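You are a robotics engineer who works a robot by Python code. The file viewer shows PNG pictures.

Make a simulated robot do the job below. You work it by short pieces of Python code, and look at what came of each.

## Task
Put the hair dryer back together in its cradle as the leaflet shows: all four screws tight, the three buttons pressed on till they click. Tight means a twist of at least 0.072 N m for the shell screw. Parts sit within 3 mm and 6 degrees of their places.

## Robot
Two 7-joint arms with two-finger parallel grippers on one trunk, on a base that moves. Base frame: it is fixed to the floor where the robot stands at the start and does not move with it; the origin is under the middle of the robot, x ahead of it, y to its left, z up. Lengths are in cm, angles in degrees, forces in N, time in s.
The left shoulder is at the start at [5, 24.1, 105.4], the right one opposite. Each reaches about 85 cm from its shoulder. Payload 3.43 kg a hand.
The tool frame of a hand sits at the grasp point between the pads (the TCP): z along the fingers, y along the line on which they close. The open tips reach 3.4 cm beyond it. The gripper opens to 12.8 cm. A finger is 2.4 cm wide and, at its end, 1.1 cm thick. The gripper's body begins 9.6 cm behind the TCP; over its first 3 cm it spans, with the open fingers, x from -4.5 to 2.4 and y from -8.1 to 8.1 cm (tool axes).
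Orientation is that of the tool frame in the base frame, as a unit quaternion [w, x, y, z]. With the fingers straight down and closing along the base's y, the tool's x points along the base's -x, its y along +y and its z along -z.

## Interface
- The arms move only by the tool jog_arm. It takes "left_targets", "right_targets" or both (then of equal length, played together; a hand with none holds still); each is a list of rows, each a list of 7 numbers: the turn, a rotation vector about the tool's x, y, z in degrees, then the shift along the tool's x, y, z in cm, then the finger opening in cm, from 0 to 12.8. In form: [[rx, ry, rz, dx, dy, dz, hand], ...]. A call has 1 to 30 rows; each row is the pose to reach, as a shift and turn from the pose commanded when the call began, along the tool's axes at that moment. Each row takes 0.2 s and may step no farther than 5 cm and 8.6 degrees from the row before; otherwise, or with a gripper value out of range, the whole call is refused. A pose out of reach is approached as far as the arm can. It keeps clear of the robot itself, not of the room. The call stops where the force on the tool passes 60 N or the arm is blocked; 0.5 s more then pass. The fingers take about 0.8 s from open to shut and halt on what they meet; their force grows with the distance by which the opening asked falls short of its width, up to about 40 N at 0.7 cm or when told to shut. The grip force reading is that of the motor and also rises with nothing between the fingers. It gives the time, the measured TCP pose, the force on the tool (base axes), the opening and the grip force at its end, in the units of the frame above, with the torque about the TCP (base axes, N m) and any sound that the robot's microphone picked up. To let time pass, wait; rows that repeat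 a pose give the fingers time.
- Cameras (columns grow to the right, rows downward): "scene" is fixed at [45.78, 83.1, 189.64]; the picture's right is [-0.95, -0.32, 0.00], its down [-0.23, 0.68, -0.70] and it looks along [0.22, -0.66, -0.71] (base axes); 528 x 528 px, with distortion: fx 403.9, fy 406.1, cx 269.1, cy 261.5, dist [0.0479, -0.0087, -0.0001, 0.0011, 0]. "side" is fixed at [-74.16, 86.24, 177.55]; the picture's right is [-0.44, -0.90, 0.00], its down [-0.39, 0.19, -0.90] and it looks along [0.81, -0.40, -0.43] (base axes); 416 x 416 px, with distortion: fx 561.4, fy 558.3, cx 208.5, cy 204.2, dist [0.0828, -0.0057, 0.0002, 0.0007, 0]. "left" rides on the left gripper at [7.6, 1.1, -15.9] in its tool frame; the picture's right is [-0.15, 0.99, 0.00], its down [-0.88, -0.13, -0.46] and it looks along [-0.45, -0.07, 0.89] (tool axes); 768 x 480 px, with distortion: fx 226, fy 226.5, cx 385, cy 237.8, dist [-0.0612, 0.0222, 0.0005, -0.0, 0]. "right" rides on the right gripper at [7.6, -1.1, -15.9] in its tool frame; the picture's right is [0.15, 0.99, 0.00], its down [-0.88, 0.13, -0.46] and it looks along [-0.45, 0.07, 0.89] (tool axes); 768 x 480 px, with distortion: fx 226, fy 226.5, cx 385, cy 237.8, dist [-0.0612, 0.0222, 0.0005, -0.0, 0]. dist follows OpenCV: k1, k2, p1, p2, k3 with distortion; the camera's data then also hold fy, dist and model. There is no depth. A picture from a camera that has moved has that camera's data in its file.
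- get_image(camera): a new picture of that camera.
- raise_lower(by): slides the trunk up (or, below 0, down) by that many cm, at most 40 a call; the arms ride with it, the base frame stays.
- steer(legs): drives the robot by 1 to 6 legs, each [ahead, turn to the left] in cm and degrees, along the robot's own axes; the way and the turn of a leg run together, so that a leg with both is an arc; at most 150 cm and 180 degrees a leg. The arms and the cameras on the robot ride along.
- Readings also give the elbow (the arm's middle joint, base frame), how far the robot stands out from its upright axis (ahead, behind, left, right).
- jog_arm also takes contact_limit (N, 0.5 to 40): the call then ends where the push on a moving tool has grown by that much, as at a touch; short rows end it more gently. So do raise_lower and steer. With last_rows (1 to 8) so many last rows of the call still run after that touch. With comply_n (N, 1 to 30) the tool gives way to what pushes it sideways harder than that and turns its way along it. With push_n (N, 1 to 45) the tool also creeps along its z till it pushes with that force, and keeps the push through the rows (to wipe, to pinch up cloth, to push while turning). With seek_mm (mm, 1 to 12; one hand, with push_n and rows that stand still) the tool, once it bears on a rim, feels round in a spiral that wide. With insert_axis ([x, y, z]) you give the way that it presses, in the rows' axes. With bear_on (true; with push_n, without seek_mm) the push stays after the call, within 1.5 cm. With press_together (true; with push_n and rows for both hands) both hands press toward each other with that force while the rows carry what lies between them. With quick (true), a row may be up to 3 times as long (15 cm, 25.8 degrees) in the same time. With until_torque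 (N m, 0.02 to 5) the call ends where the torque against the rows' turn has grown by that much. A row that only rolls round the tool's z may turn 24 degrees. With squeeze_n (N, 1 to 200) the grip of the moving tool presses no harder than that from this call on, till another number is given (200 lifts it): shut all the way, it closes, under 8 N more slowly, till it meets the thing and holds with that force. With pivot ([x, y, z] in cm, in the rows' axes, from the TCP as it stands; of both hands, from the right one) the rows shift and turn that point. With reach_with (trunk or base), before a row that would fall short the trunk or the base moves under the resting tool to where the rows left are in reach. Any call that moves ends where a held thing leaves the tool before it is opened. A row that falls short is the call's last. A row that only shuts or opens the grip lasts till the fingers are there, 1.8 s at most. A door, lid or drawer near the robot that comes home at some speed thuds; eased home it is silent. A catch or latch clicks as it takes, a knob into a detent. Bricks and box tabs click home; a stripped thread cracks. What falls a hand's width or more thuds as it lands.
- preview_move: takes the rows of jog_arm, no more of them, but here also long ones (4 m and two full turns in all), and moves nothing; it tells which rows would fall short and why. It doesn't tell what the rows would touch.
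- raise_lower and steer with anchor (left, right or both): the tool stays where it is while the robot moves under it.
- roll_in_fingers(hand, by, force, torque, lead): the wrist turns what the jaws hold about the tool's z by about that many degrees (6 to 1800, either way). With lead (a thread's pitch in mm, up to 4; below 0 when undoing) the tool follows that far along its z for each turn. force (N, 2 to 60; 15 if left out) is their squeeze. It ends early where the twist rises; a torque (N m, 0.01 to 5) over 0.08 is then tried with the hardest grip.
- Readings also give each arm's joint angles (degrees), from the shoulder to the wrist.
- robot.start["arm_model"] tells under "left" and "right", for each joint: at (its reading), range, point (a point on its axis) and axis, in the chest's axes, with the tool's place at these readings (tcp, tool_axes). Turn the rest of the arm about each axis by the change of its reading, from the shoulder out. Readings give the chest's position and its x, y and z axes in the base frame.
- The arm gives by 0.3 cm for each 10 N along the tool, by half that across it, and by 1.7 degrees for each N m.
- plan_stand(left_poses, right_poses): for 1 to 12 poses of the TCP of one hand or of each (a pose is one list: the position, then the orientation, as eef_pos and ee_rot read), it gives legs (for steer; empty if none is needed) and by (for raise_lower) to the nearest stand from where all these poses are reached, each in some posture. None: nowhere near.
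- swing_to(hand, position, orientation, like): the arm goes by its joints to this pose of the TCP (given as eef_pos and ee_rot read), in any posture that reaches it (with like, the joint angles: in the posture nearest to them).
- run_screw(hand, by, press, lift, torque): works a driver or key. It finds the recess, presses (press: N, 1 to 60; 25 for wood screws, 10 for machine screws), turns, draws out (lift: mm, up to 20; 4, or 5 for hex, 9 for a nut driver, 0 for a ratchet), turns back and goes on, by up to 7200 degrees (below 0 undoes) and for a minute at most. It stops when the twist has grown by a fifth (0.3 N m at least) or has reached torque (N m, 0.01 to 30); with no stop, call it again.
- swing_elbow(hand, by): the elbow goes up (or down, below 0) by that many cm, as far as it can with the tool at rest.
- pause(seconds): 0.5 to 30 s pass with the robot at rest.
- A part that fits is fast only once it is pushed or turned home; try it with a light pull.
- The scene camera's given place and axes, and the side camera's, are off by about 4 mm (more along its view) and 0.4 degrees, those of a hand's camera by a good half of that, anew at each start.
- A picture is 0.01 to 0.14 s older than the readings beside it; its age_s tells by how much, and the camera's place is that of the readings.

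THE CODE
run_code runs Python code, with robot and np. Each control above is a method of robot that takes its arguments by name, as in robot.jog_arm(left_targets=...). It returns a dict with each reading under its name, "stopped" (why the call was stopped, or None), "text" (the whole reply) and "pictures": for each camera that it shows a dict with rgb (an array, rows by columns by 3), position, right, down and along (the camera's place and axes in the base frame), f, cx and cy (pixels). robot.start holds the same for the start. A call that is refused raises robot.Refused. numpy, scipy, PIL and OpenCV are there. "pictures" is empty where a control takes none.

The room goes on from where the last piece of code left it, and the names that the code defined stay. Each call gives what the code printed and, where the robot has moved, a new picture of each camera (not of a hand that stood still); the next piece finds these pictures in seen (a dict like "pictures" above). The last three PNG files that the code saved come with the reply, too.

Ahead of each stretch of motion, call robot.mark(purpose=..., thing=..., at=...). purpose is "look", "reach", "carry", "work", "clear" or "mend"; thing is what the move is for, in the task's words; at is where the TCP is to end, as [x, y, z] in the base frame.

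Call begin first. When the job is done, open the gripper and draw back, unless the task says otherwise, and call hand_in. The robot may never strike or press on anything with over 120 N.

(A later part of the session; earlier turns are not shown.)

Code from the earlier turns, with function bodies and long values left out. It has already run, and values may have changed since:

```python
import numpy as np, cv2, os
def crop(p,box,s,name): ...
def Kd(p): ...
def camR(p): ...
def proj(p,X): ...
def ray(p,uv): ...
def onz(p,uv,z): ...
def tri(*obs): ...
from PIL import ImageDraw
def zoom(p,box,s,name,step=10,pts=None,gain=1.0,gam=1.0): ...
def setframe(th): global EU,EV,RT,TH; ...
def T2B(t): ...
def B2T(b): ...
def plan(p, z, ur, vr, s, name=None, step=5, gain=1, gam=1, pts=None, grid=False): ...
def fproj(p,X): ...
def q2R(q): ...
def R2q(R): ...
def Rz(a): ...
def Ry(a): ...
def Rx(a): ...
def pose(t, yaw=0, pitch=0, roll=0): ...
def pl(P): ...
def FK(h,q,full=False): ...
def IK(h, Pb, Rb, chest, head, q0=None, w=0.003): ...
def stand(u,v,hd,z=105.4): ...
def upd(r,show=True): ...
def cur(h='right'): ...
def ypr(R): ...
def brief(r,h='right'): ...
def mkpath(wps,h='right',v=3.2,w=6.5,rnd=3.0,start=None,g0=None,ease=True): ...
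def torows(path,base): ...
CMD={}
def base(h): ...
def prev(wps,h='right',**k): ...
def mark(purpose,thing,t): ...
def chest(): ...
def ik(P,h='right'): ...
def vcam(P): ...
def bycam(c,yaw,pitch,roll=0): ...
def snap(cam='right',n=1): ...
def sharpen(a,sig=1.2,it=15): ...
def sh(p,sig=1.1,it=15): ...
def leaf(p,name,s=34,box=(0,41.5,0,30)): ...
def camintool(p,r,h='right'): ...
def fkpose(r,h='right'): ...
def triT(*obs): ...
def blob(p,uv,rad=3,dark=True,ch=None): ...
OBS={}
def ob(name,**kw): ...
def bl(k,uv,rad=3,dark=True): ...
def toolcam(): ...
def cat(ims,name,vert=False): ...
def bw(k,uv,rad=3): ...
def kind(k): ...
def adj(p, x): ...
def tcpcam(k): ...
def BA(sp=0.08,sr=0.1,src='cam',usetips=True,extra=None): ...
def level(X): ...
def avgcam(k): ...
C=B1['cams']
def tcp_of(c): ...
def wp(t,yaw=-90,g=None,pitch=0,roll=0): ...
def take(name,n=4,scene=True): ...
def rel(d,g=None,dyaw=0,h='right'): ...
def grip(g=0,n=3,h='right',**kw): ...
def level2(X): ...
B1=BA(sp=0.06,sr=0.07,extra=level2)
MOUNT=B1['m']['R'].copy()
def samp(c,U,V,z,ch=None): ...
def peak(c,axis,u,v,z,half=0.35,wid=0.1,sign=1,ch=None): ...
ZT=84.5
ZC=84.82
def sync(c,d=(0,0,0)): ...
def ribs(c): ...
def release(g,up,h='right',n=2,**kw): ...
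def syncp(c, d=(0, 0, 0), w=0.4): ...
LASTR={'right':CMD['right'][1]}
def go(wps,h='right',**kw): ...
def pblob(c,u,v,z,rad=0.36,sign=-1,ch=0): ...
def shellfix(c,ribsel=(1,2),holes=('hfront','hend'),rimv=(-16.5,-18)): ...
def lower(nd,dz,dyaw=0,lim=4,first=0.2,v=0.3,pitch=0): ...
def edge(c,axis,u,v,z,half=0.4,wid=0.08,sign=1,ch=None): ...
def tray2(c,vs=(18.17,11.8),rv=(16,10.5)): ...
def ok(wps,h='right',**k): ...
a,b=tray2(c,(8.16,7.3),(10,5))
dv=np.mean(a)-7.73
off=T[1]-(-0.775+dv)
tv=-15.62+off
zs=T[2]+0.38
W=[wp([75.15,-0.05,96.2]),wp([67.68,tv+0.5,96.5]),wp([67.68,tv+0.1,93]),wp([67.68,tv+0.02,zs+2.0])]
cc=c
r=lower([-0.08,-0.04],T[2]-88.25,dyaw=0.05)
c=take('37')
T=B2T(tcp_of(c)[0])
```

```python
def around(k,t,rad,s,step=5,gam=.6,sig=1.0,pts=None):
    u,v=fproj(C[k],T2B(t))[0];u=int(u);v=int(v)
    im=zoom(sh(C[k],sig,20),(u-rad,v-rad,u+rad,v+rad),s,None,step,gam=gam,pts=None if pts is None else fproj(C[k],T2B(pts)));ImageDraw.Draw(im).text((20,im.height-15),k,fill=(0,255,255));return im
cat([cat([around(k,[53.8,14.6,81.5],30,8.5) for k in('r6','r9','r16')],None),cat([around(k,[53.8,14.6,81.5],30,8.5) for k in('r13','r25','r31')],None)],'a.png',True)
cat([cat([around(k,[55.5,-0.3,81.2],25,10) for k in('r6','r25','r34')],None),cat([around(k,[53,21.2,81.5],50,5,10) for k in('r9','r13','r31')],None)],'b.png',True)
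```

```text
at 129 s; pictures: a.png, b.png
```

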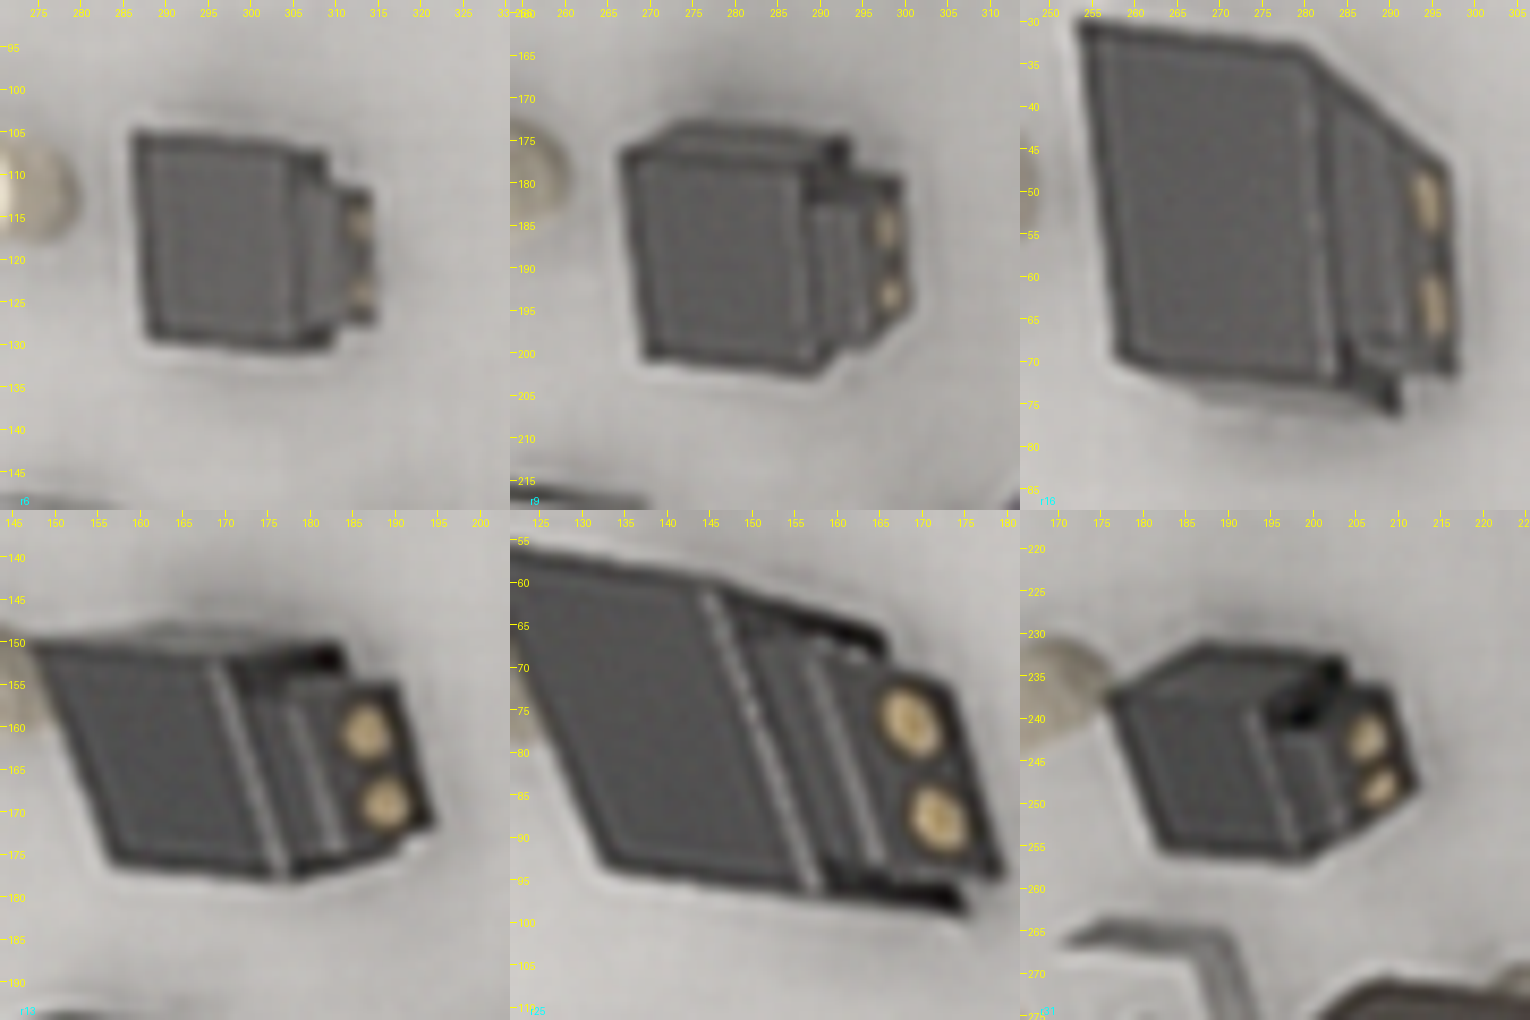

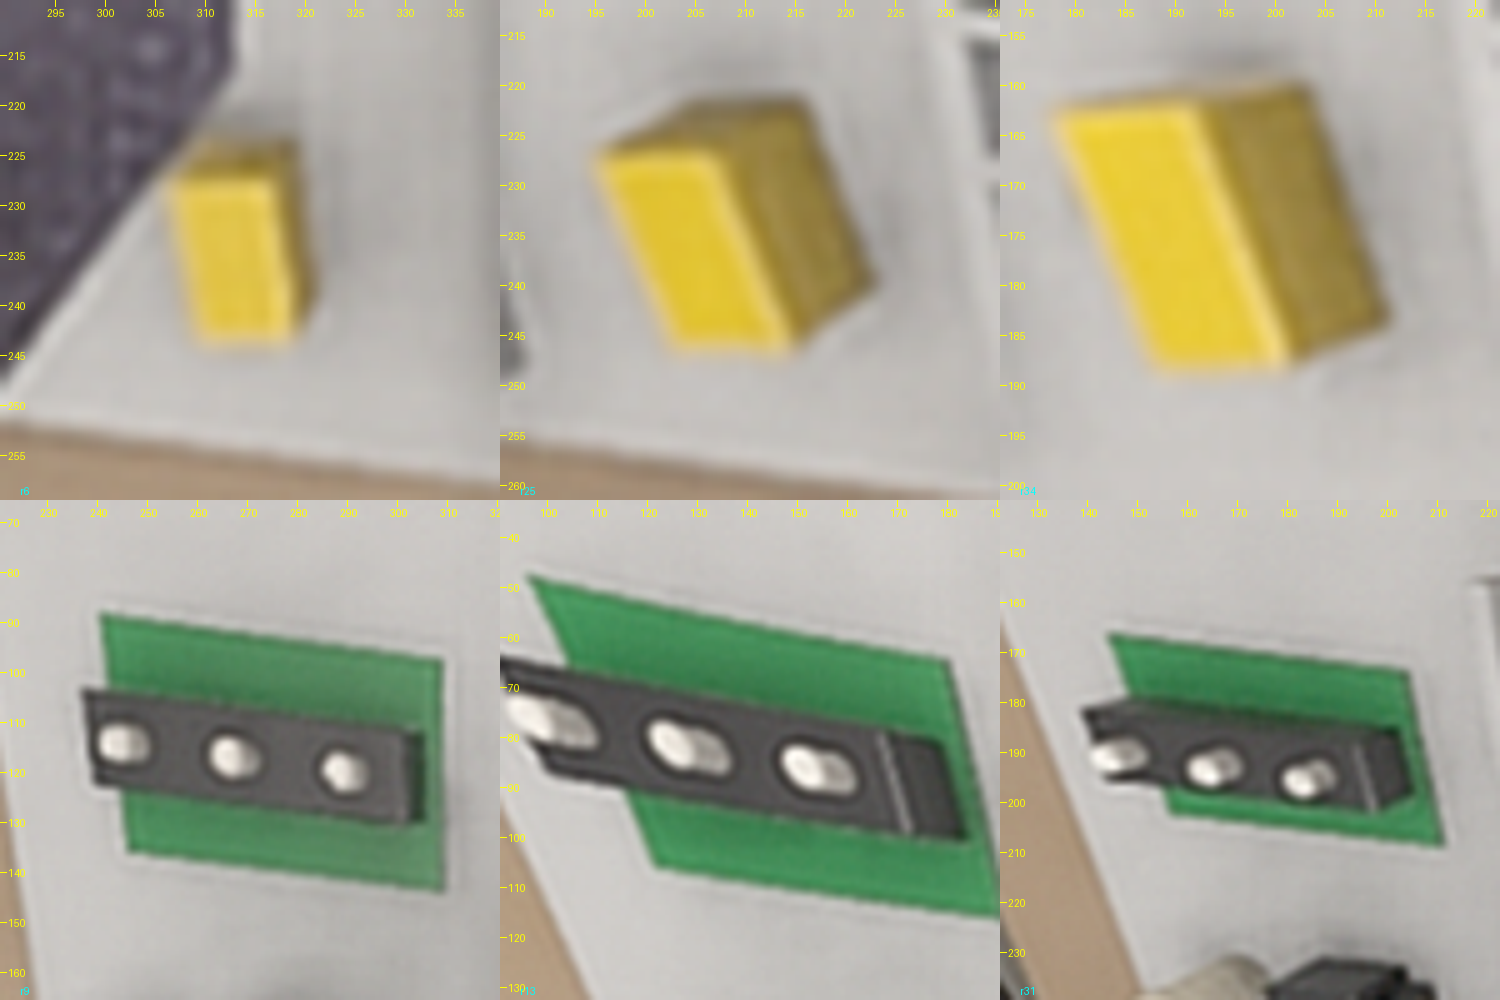

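```python
def tt(n,**o):
    X,e=tri(*[(C[k],v) for k,v in o.items()]);X=B2T(X);print(n,X.round(2),e);return X
tt('sock top NL',r6=(285.7,104.5),r9=(266,176),r16=(252.7,29.5),r13=(146.5,149.7),r31=(175.3,237))
tt('sock top NR',r6=(287.5,130),r9=(269,201.5),r16=(257.5,70.7),r13=(156.3,176.3),r25=(132.5,94),r31=(182,256.3))
tt('sock top FL',r9=(287.3,178),r16=(280,32.5),r13=(169.3,152),r25=(145,60),r31=(193.3,238.5))
tt('sock top FR',r9=(288.7,203.3),r16=(283,73),r13=(177.3,178.3),r25=(158,97),r31=(199,257))
tt('sock bot FL',r9=(293.5,174.5),r13=(183.3,150),r25=(165,65.5),r31=(203.7,232.5))
tt('nose top L',r13=(178,157.5),r25=(157.5,69),r9=(294,182.5));tt('nose top R',r13=(183.7,174.7),r25=(165.3,93.5),r9=(295.3,199.7))
tt('nose bot L',r13=(190.3,154.7),r25=(173.5,72.5),r9=(299.5,179));tt('nose bot R',r13=(195,172),r25=(180,95.3),r16=(298.3,72.3))
tt('cap top NL',r6=(306.3,227),r25=(194.7,226.5),r34=(177.5,162));tt('cap top FL',r6=(317,227),r25=(207,226.5),r34=(192,161.5))
tt('cap top NR',r6=(309.3,244.3),r25=(202.7,246.7),r34=(187.7,188.7));tt('cap top FR',r6=(319,244),r25=(214.7,246.7),r34=(201.5,188.3))
tt('cap bot FL',r6=(319.3,223),r25=(216,220.7),r34=(203.5,159.3));tt('cap bot FR',r25=(223.3,240),r34=(211.7,184),r6=(321.3,239.5))
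tt('bar top NL',r9=(236.3,103),r31=(138,181),r7=(245,105.5),r6=(262.7,34));tt('bar top FL',r9=(300.7,111.5),r13=(167.3,79),r31=(194,188.5));tt('bar top FR',r9=(301.3,131),r13=(173,100),r31=(198,202.3));tt('bar top NR',r9=(238.7,122.5),r13=(99.7,87.3),r31=(143,195.5))
tt('bar bot FL',r9=(305.3,111.7),r13=(179.3,80.7),r31=(202,185))
tt('pin1',r9=(243.5,114.3),r13=(95.5,75.5),r31=(143.3,191));tt('pin3',r9=(288,120),r13=(150.5,86),r31=(182.3,196))
tt('bd1',r9=(240.3,87.7),r13=(95.5,47.3),r31=(143.5,166));tt('bd2',r9=(309.3,97.3),r13=(180.3,64.5),r31=(204.3,174));tt('bd3',r9=(309.7,144),r31=(211.7,208.7));tt('bd4',r9=(246,136),r13=(121.3,106),r31=(156.3,202.5))
# shell: bring the pictures to the map first
def tomap(k,**kw):
    f,dy=shellfix(C[k],**kw);c=dict(C[k]);o=np.array([67.7,-24.5]);d=f(*o)-o
    Rm=Rz(-dy);P=B2T(c['position']);P[:2]-=o+d;P=Rm@P;P[:2]+=o;c['position']=T2B(P)
    for a in('right','down','along'):c[a]=Rm@c[a]
    C['m'+k]=c
tomap('r33',ribsel=(),holes=('hend','hmid','hrear'),rimv=(-22,));tomap('r11',ribsel=(1,2,3,5,6),holes=('hfront','hend','hrear'));tomap('r4',ribsel=(2,3,4,5,6),holes=('hmid','hrear'))
tt('end corner L',mr33=(161.7,61.5),mr11=(190.3,178.7));tt('notch L',mr33=(168.7,85.7),mr11=(194,194.7));tt('notch R',mr33=(176.3,115.3),mr11=(199,214.3));tt('end corner R',mr33=(181,134.5),mr11=(202,227.5))
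tt('notch R floor',mr33=(197.7,117),mr11=(214,208.5))
tt('divider R',mr33=(255.5,138),mr11=(263.3,226.5),mr4=(355,48.3))
tt('cap filler R top far',mr33=(253,129.3),mr11=(261,219.7),mr4=(360.5,45))
tt('boss far R',mr33=(226.7,136),mr11=(239.7,228.7),mr4=(348,19))
tt('pinB top',mr33=(213.5,128.5),mr11=(229.7,225.7),mr4=(351.7,5.3))
plan(sh(C['mr33'],1.0,20),84.85,(49,65),(-31,-23),75,'a.png',1,grid=True,gam=.75)
```

```text
sock top NL [52.38 16.   82.28] [[0.2, 0.1], [-0.7, -0.1], [-0.1, 0.0], [0.8, -0.5], [-0.1, 0.5]]
sock top NR [52.47 13.47 82.25] [[0.1, -0.5], [-0.5, -0.5], [0.1, -0.1], [1.2, 0.4], [-1.2, 0.3], [0.3, 0.2]]
sock top FL [54.42 16.08 82.26] [[-0.7, -0.2], [0.3, 0.6], [0.9, -0.5], [-1.0, -0.6], [0.2, 0.6]]
sock top FR [54.46 13.6  82.22] [[-0.3, -0.9], [-0.2, -0.2], [1.0, -0.1], [-1.0, 0.3], [0.4, 0.7]]
sock bot FL [54.46 16.07 80.66] [[-0.4, -0.2], [1.1, -0.3], [-1.1, -0.3], [0.2, 0.4]]
nose top L [55.06 15.65 82.18] [[1.2, -0.3], [-1.3, -0.6], [-0.2, 0.5]]
nose top R [55.16 14.   82.21] [[0.9, 0.3], [-1.0, -0.3], [-0.0, -0.2]]
nose bot L [55.12 15.69 80.77] [[1.0, 0.1], [-1.0, -0.5], [-0.2, 0.2]]
nose bot R [55.18 13.99 80.75] [[0.9, 0.1], [-0.8, 0.1], [-0.2, -0.4]]
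cap top NL [54.45  1.24 81.94] [[-0.1, 0.0], [-0.2, 0.3], [0.5, -0.3]]
cap top FL [55.97  1.52 82.04] [[-0.1, 0.1], [-0.1, 0.3], [0.4, -0.4]]
cap top NR [54.9  -1.29 82.09] [[-0.1, -0.5], [-0.1, 0.9], [0.3, -0.3]]
cap top FR [56.28 -1.1  82.01] [[-0.1, -0.3], [-0.1, 0.7], [0.3, -0.2]]
cap bot FL [55.87  1.44 80.4 ] [[-0.1, -0.3], [-0.1, 0.6], [0.2, -0.2]]
cap bot FR [56.23 -1.12 80.42] [[-0.4, 0.9], [0.3, 0.2], [0.1, -0.9]]
bar top NL [50.19 21.91 81.98] [[-0.6, -0.6], [0.6, 0.5], [0.1, -0.2], [-0.0, 0.2]]
bar top FL [55.71 21.92 82.04] [[-0.5, 0.1], [0.2, -0.8], [0.3, 0.4]]
bar top FR [55.73 20.42 82.  ] [[-0.6, -0.5], [0.7, -0.2], [0.1, 0.6]]
bar top NR [50.19 20.39 82.01] [[-0.9, -0.5], [0.4, -0.4], [0.6, 0.7]]
bar bot FL [55.73 21.98 80.9 ] [[-0.6, -0.3], [0.1, -0.6], [0.5, 0.6]]
pin1 [51.05 21.16 82.68] [[-1.1, -0.8], [1.4, -0.2], [0.3, 0.9]]
pin3 [54.82 21.18 82.68] [[-0.7, -0.5], [1.0, -0.3], [0.0, 0.7]]
bd1 [49.97 23.13 80.78] [[-0.9, -0.4], [1.0, -0.5], [0.3, 0.8]]
bd2 [56.05 23.16 80.74] [[-0.4, -0.1], [0.6, -0.3], [-0.1, 0.4]]
bd3 [56.1  19.28 80.69] [[-0.5, -0.7], [0.5, 0.5]]
bd4 [50.02 19.19 80.79] [[-0.8, -0.5], [0.9, -0.4], [0.3, 0.7]]
shell du,dv,yaw [0.082 0.046] 0.14 {'hendu0': -0.0, 'hendv1': -0.01, 'hmidu2': 0.01, 'hmidv3': 0.02, 'hrearu4': -0.01, 'hrearv5': -0.01, 'rim6': -0.0}
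shell du,dv,yaw [-0.058  0.068] 0.4 {'rib10': 0.0, 'rib11': 0.01, 'rib22': 0.0, 'rib23': 0.01, 'rib34': 0.02, 'rib35': 0.02, 'rib56': -0.01, 'rib57': 0.0, 'rib68': -0.01, 'rib69': -0.02, 'hfrontu10': -0.0, 'hfrontv11': -0.0, 'hendu12': -0.0, 'hendv13': -0.0, 'hrearu14': 0.0, 'hrearv15': -0.02, 'rim16': 0.0, 'rim17': 0.0}
shell du,dv,yaw [0.003 0.   ] 0.01 {'rib20': 0.0, 'rib21': -0.01, 'rib32': 0.01, 'rib33': -0.0, 'rib44': -0.0, 'rib45': 0.02, 'rib56': -0.01, 'rib57': 0.02, 'rib68': -0.0, 'rib69': 0.01, 'hmidu10': 0.01, 'hmidv11': -0.02, 'hrearu12': -0.02, 'hrearv13': -0.02, 'rim14': -0.0, 'rim15': 0.0}
end corner L [ 50.21 -24.96  84.81] [[-0.1, -0.0], [0.1, -0.0]]
notch L [ 50.3  -26.38  84.9 ] [[-0.4, -0.1], [0.3, -0.0]]
notch R [ 50.26 -28.31  84.85] [[-0.1, -0.0], [0.1, -0.0]]
end corner R [ 50.24 -29.7   84.85] [[-0.2, -0.0], [0.2, -0.0]]
notch R floor [ 50.5  -28.37  83.03] [[-0.6, -0.1], [0.5, -0.0]]
divider R [ 55.73 -29.35  83.7 ] [[-0.2, 0.1], [0.2, -0.0], [0.1, -0.0]]
cap filler R top far [ 55.52 -28.75  83.56] [[0.0, 0.9], [0.5, 0.6], [1.4, -0.9]]
boss far R [ 53.99 -29.35  84.84] [[-0.0, 0.2], [0.3, 0.3], [0.6, -0.6]]
pinB top [ 53.4  -28.86  85.37] [[0.2, 0.3], [0.1, 0.3], [0.6, -0.4]]
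at 129 s; pictures: a.png
```

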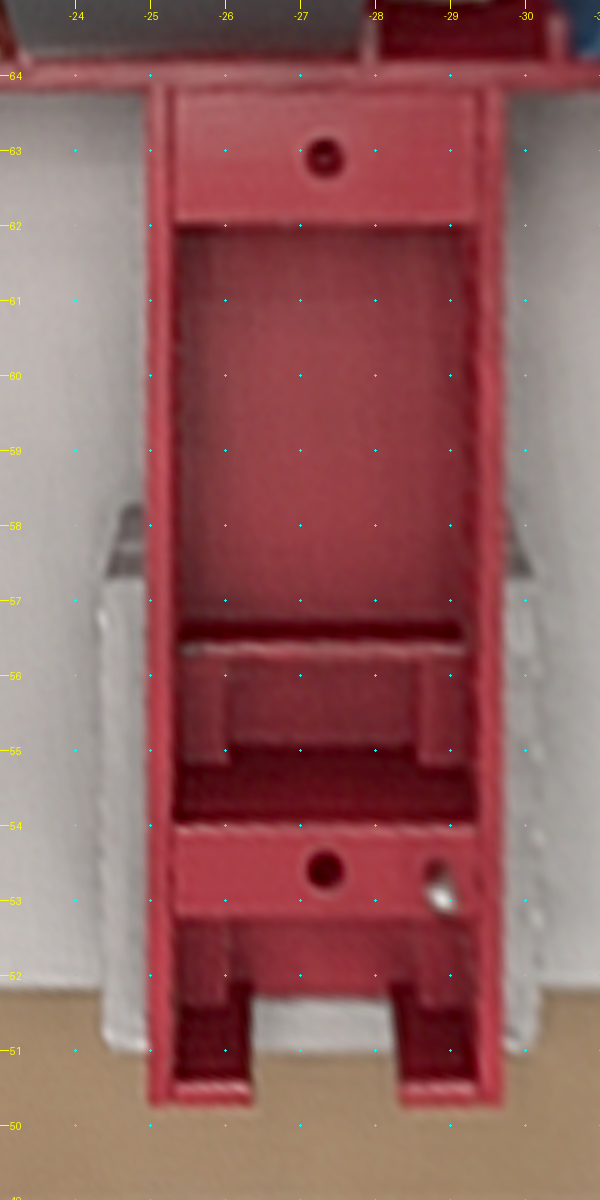

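```python
tc=adj(toolcam(),MOUNT)
def onx(uv,x):
    r=ray(tc,uv);return tc['position']+r*(x-tc['position'][0])/r[0]
for uv in[(313.2,191.8),(305,190.7),(300,193),(296,196.5),(292,200),(283,207.3),(272,207.5),(260,215),(240,230)]:print(uv,onx(uv,1.17))
a=zoom(sh(C['r32']),(290,185,360,255),10,None,10,gam=.55);b=zoom(sh(C['r32']),(410,195,480,265),10,None,10,gam=.55);cat([a,b],'a.png')
syncp(C['r37'],(0.0,0.0,-0.04))
b=B2T(base('right')[0])
def tryp(W,**k):
    try: ok(W,**k);print('ok',[ik(w)[0].tolist() for w in W[-1:]])
    except Exception as e: print(e)
W1=[wp([b[0],b[1],94.6],-90),wp([53.43,14.79,92],-177.5),wp([53.43,14.79,85.2],-177.5)]
tryp(W1);tryp(W1+[wp([53.43,14.79,92],-177.5),wp([52,-6,92],-90),wp([51.7,-27.33,92],0),wp([51.7,-27.33,88.3],0)])
W2=[wp([b[0],b[1],94.6],-90),wp([53.43,14.79,92],2.5),wp([53.43,14.79,85.2],2.5)]
tryp(W2);tryp(W2+[wp([53.43,14.79,92],2.5),wp([52,-6,92],-90),wp([51.7,-27.33,92],-180),wp([51.7,-27.33,88.3],-180)])
tryp([wp([b[0],b[1],94.6],-90),wp([53.03,21.19,92],0),wp([53.03,21.19,84.6],0)])
```

```text
(313.2, 191.8) [ 1.17  -6.471  3.278]
(305, 190.7) [ 1.17  -7.176  3.277]
(300, 193) [ 1.17  -7.348  2.503]
(296, 196.5) [ 1.17  -7.342  1.537]
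(292, 200) [ 1.17  -7.337  0.656]
(283, 207.3) [ 1.17  -7.368 -0.969]
(272, 207.5) [ 1.17  -8.006 -1.253]
(260, 215) [ 1.17  -8.135 -2.667]
(240, 230) [ 1.17  -8.158 -4.847]
ok [[60.0, 4.0, -79.0, 113.0, -116.0, 109.0, 106.0]]
right hand would fall short: row 20, 21, 22, 23, 24, 25, 26, 27, 28, 29, 30 (row 20: joint 4 at its end (1 is at the shoulder); short by 2.0 cm and 8.0 degrees; the last pose is in reach with the trunk moved by 5.0 cm; with reach_with the robot looks for a place from which the rows are in reach)
ok [[78.0, 5.0, -93.0, 113.0, -103.0, 91.0, -68.0]]
right hand would fall short: row 21, 22, 23, 24, 25, 26, 27, 28, 29, 30 (row 21: joint 4 at its end (1 is at the shoulder); short by 3.1 cm and 12.0 degrees; the last pose is in reach with the trunk moved by 5.0 cm; with reach_with the robot looks for a place from which the rows are in reach)
ok [[77.0, -6.0, -93.0, 99.0, -103.0, 90.0, -67.0]]
at 129 s; pictures: scene, side, a.png
```

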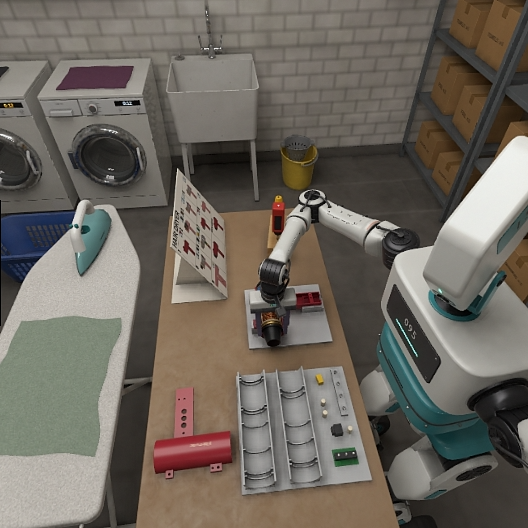

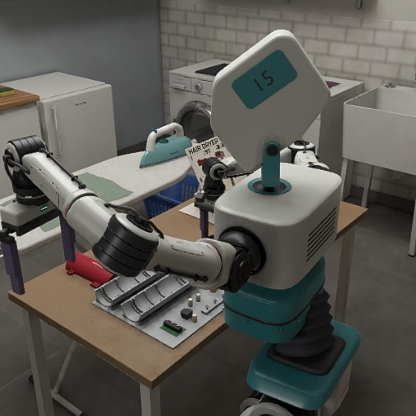

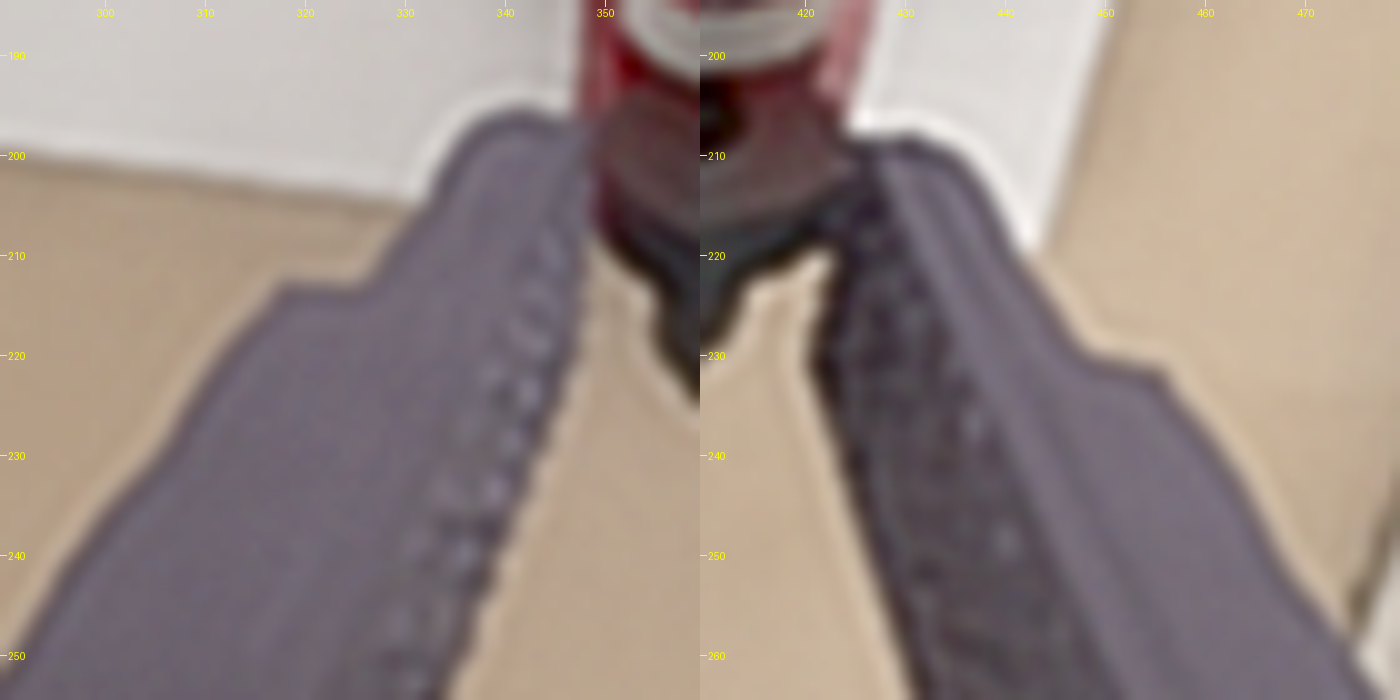

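```python
mark('clear','the nozzle',[67.68,-14.98,94.6])
r=grip(7.6,1)
r=go([wp([b[0],b[1],94.6],-90,7.6)],v=2.5)
mark('reach','the socket',[53.43,14.79,85.2])
r=upd(robot.steer(legs=[[0,-6]],anchor='right'));print(r['robot x, y, heading'],B2T(r['chest position']))
CMD.pop('right',None);LASTR['right']=cur()[1]
W1=[wp([53.43,14.79,92.5],-177.5,3.9),wp([53.43,14.79,85.5],-177.5,3.9)]
tryp(W1+[wp([53.43,14.79,92],-177.5),wp([56,-8,92],-90),wp([54,-22,92],-20),wp([51.7,-27.33,91.5],0),wp([51.7,-27.33,88.3],0)])
ok(W1)
r=go(W1,v=3,w=7,rnd=2,hold=1)
c=take('38');T=B2T(tcp_of(c)[0]);print(T,ypr(tcp_of(c)[1]),B2T(fkpose(r)[0]))
plan(sh(c,1.0),82.25,(48,59),(9,24),90,'a.png',1,grid=True,gam=.7)
```

```text
t 129.3 T [ 67.7  -14.99  88.54] ypr [-89.8  -0.    0. ] F [-0.5  0.1  0.7] M [ 0.02  0.01 -0.02] gap 7.66 grip 0.0 q [76.7, 63.2, -81.0, 120.0, -96.5, 90.4, -26.7] | stopped: None | right joints allow a turn about the tool's z of: [200.0, -140.0]
t 130.6 T [ 67.7  -14.98  94.69] ypr [-89.8  -0.    0. ] F [ 0.2 -0.3 -0.1] M [0.   0.01 0.  ] gap 7.66 grip 0.2 q [82.8, 63.1, -76.0, 120.2, -88.9, 98.1, -26.3] | stopped: None | right joints allow a turn about the tool's z of: [190.0, -140.0]
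t 132.5 T [ 67.8  -15.05  94.64] ypr [-89.9   0.1  -0.1] F [-1.  -0.5 -0.3] M [-0.02  0.02  0.01] gap 7.66 grip 0.0 q [83.3, 53.0, -76.6, 114.1, -90.4, 99.1, -28.3] | stopped: None | 
[20.69, 17.25, 25.6] [ 25.984   7.027 115.34 ]
ok [[72.0, 96.0, -82.0, 141.0, -96.0, 83.0, -134.0]]
t 136.7 T [53.33 14.71 85.47] ypr [-177.7    0.2   -0.2] F [ 0.7 -0.7 -0.1] M [ 0.02 -0.01  0.01] gap 3.95 grip 0.1 q [76.0, -0.4, -91.2, 107.8, -103.5, 93.1, 106.9] | stopped: None | right joints allow a turn about the tool's z of: [70.0, -280.0]
[53.359 14.814 85.506] [-177.685    0.158   -0.163] [53.42  14.793 85.419]
at 137 s; pictures: scene, right, left, side, a.png
```

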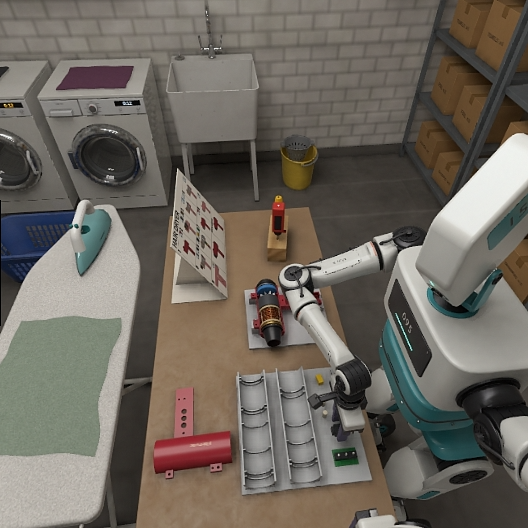

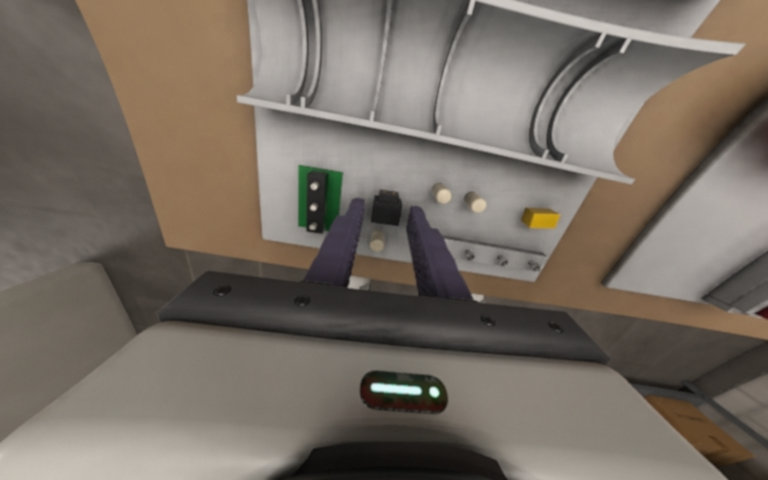

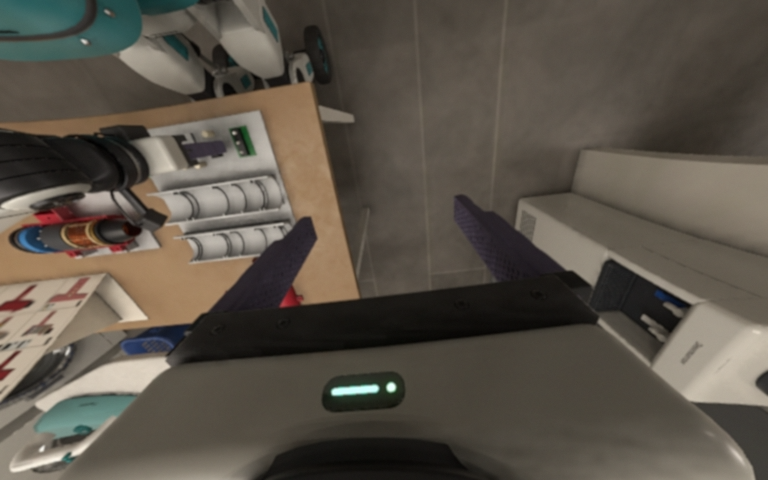

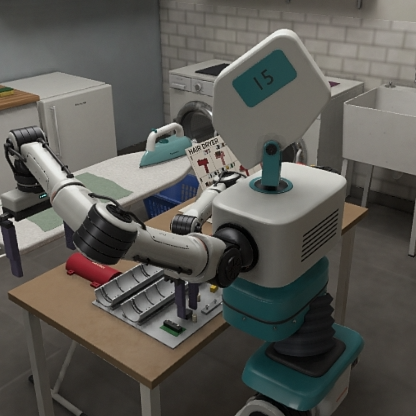

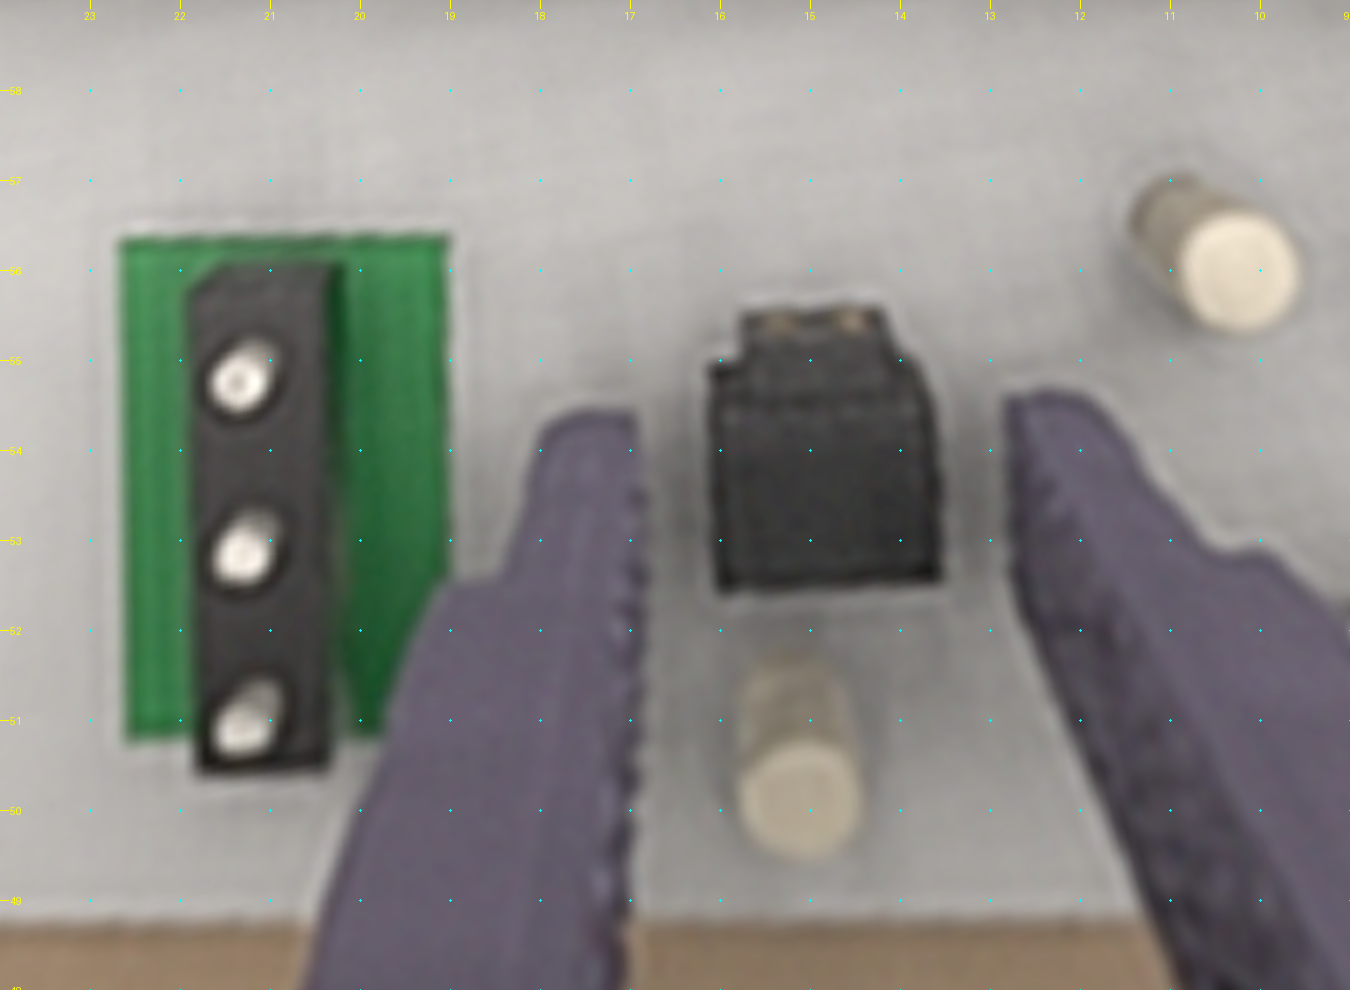

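```python
r=go([rel([0.1,0.0,-0.3],3.2,dyaw=0.3)],v=0.5)
r=grip(0,2,squeeze_n=15)
c=take('39',scene=False);T=B2T(tcp_of(c)[0]);print(T,ypr(tcp_of(c)[1]),B2T(fkpose(r)[0]))
plan(sh(c,1.0),82.25,(48,59),(9,24),90,'a.png',1,grid=True,gam=.7)
zoom(sh(C['r38']),(225,85,645,295),3.8,'b.png',10)
```

```text
t 137.8 T [53.53 14.83 85.22] ypr [-177.3    0.2    0.1] F [ 0.2  0.1 -0.2] M [0.02 0.04 0.01] gap 3.16 grip 0.0 q [75.8, -0.4, -91.6, 107.6, -103.8, 92.8, 106.3] | stopped: None | right joints allow a turn about the tool's z of: [70.0, -280.0]
t 139.1 T [53.54 14.82 85.21] ypr [-177.3    0.2    0.1] F [-0.2  0.4 -0.6] M [0.03 0.04 0.02] gap 2.53 grip 12.1 q [75.8, -0.3, -91.6, 107.6, -103.8, 92.8, 106.3] | stopped: None | right joints allow a turn about the tool's z of: [70.0, -280.0]
[53.496 14.822 85.25 ] [-177.299    0.245   -0.008] [53.497 14.74  85.09 ]
at 139 s; pictures: scene, right, side, a.png, b.png
```

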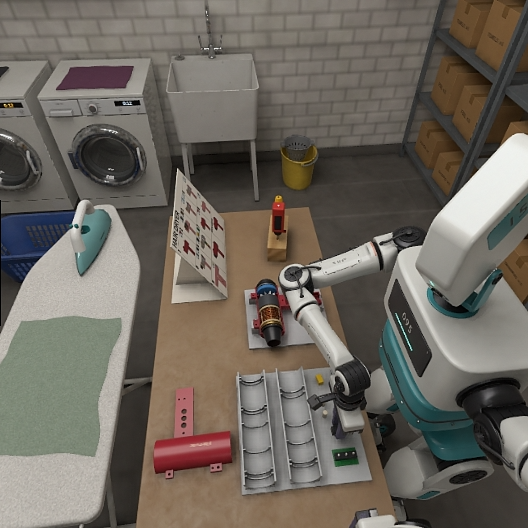

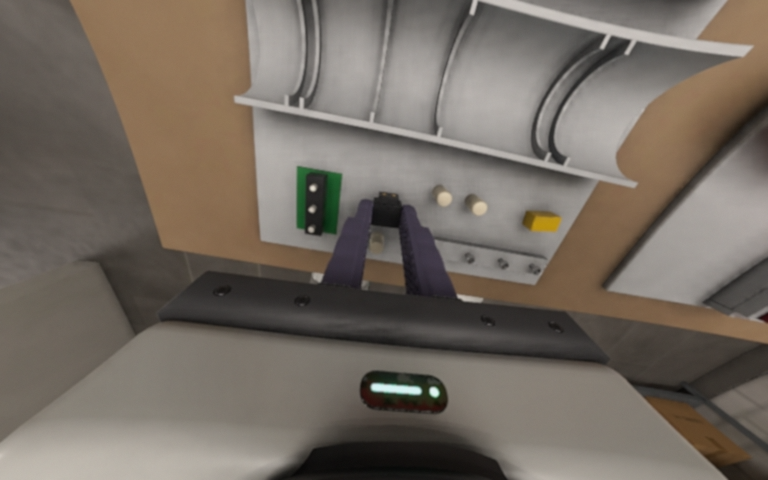

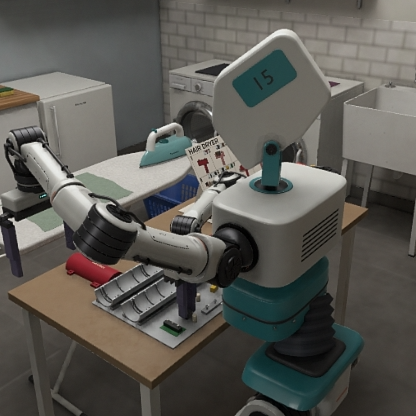

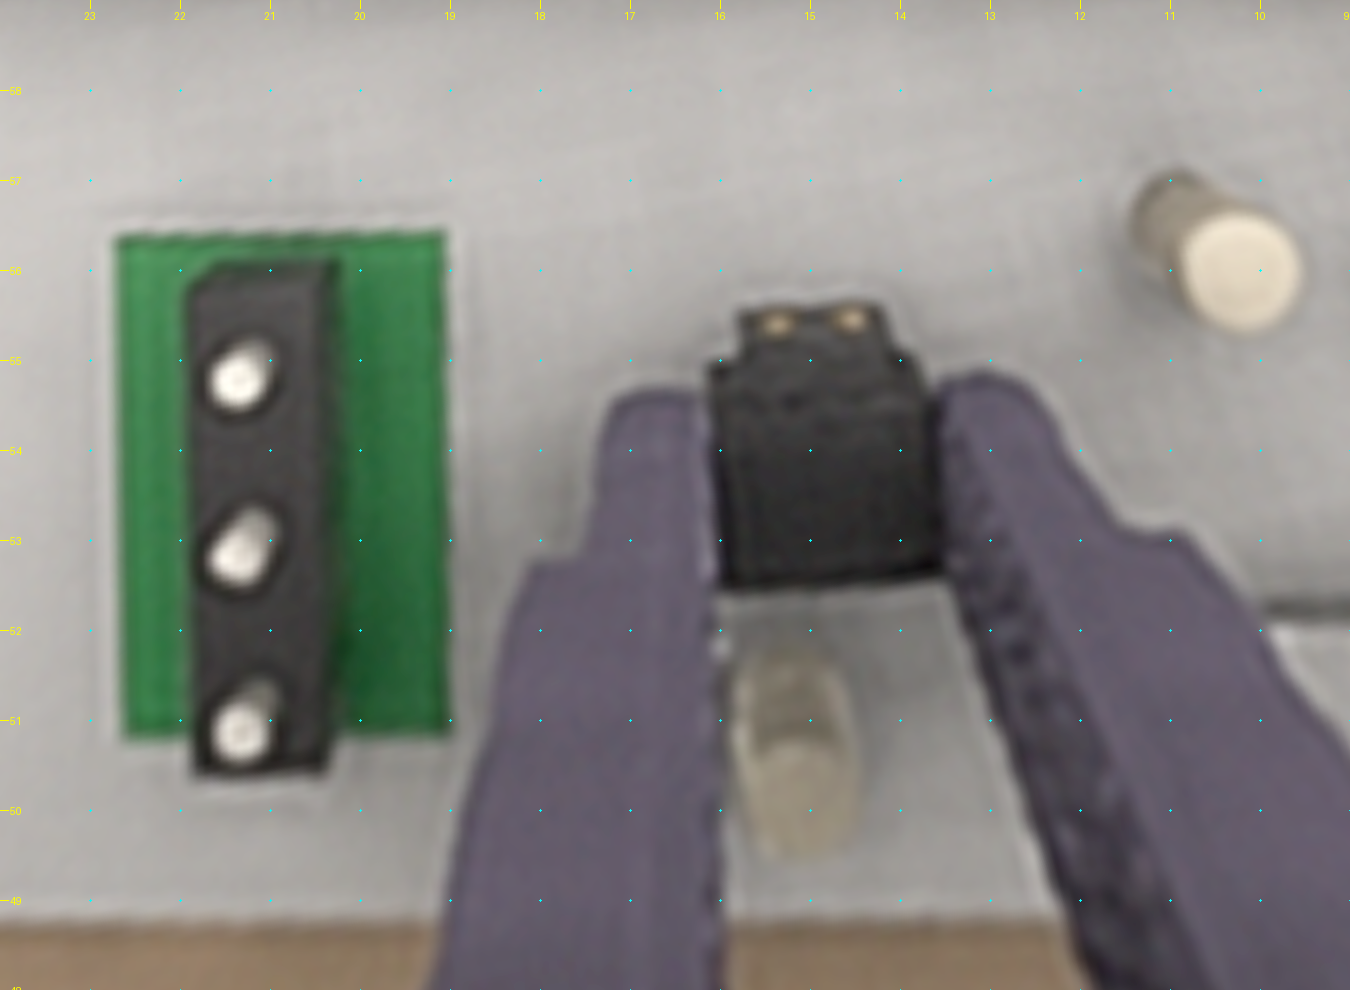

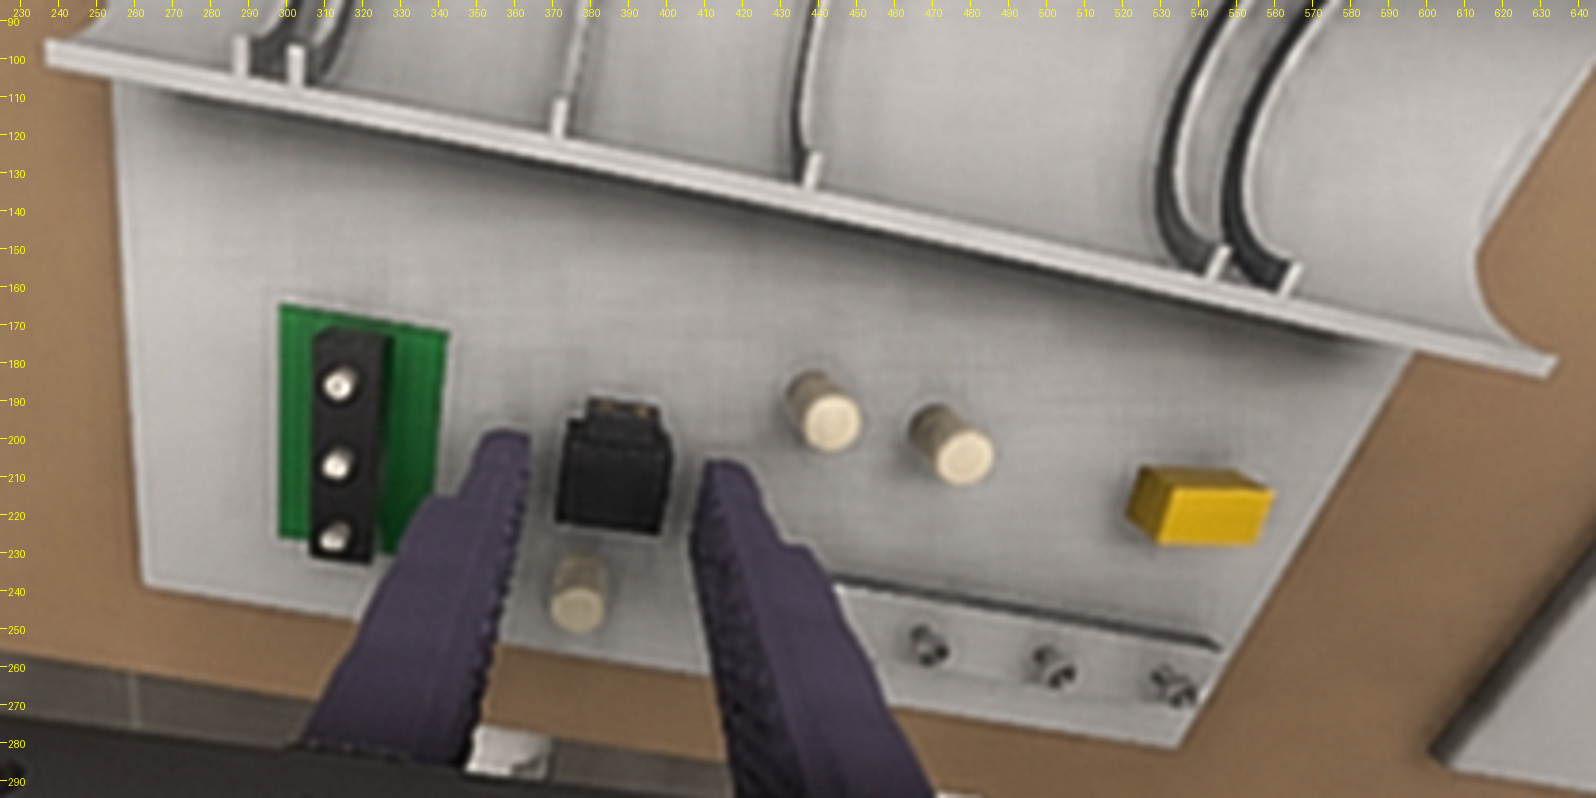

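```python
ob('pin1',r38=(311.8,226.3));ob('pin3',r38=(313.3,186));ob('btnA',r38=(376.3,245));ob('btnB',r38=(443.2,195.7));ob('btnC',r38=(478.2,204.6))
ob('trNL',r38=(261.7,238.6));ob('trNR',r38=(534.5,281.3));ob('bd2',r38=(297.6,164.3));ob('bd3',r38=(342.7,171.6));ob('bd1',r38=(297.6,226));ob('t1L',r38=(236.2,98));ob('t1R',r38=(633.3,181))
B2=BA(sp=0.06,sr=0.07,extra=level2);print(B2['cost'],B2['m']['R'],MOUNT,B2['tp'],B2['sd'][:6],B2['n']['r38'])
for n in['hmid','hend','t1R','t1L','trNL','pin1','pin3','btnA','btnB','btnC','bd1','bd2','bd3','bd4']:print(n,B2['X'][n].round(2),B1['X'][n].round(2),(fproj(B2['cams']['r38'],T2B(B2['X'][n]))[0]-OBS[n]['r38']).round(1) if 'r38' in OBS[n] else '')
syncp(c)
W=[wp([53.5,14.82,91.5],-177.3),wp([56,-6,92.5],-90),wp([54.5,-20,92.5],-25),wp([51.73,-27.33,92],0),wp([51.73,-27.33,90.2],0)]
ok(W,v=2.6,w=7.5,rnd=2)
mark('carry','the socket',[51.72,-27.33,88.35])
r=go(W,v=2.6,w=7.5,rnd=2,hold=1)
c=take('40');T=B2T(tcp_of(c)[0]);print(T,ypr(tcp_of(c)[1]),B2T(fkpose(r)[0]))
plan(sh(c,1.0,20),84.85,(47,65),(-35,-20),70,'a.png',1,grid=True,gam=.75)
cat([zoom(sh(C[k]),(355,175,425,245),10,None,10,gam=.55) for k in('r39','r40')],'b.png')
```

```text
44.11146440588783 [-0.086  0.075  0.355 -0.286 -0.013  0.052] [-0.097  0.071  0.32  -0.312 -0.     0.033] [-0.054  0.068 -0.068] [0.036 0.048 0.078 0.091 0.078 0.077] [ 0.041  0.012  0.03  -0.004 -0.018  0.04 ]
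hmid [ 62.9  -27.34  84.84] [ 62.89 -27.35  84.87] 
hend [ 53.46 -27.31  84.84] [ 53.45 -27.31  84.87] 
t1R [60.46 -2.97 84.5 ] [60.41 -2.96 84.5 ] [-0.2  0. ]
t1L [60.41 25.93 84.47] [60.41 25.93 84.47] [ 0.1 -0.3]
trNL [47.68 26.88 80.48] [47.65 26.87 80.47] [ 0.4 -0.2]
pin1 [51.1  21.15 82.66] [51.08 21.14 82.71] [-0.1  0.7]
pin3 [54.87 21.19 82.58] [54.86 21.18 82.61] [ 0. -0.]
btnA [50.4  15.1  82.77] [50.39 15.1  82.84] [0.  0.2]
btnB [56.1  10.39 82.78] [56.08 10.38 82.85] [0.1 0.1]
btnC [55.93  7.16 82.76] [55.9   7.1  82.83] [0.3 0.1]
bd1 [49.87 23.13 80.6 ] [49.87 23.12 80.65] [-0. -0.]
bd2 [55.97 23.21 80.6 ] [55.97 23.2  80.65] [ 0.1 -0.2]
bd3 [56.03 19.23 80.59] [56.03 19.24 80.65] [-0.5 -0.1]
bd4 [49.9  19.17 80.62] [49.9  19.16 80.67] 
t 145.9 T [ 51.84 -27.5   90.12] ypr [0.1 0.3 0.2] F [-0.1 -0.5 -1.1] M [-0.03 -0.03  0.  ] gap 2.53 grip 11.9 q [74.0, 97.7, -79.7, 143.5, -93.3, 84.8, -132.9] | stopped: None | right joints allow a turn about the tool's z of: [300.0, -40.0]
[ 51.815 -27.517  90.143] [0.12  0.232 0.118] [ 51.852 -27.404  89.995]
at 146 s; pictures: scene, right, side, a.png, b.png
```

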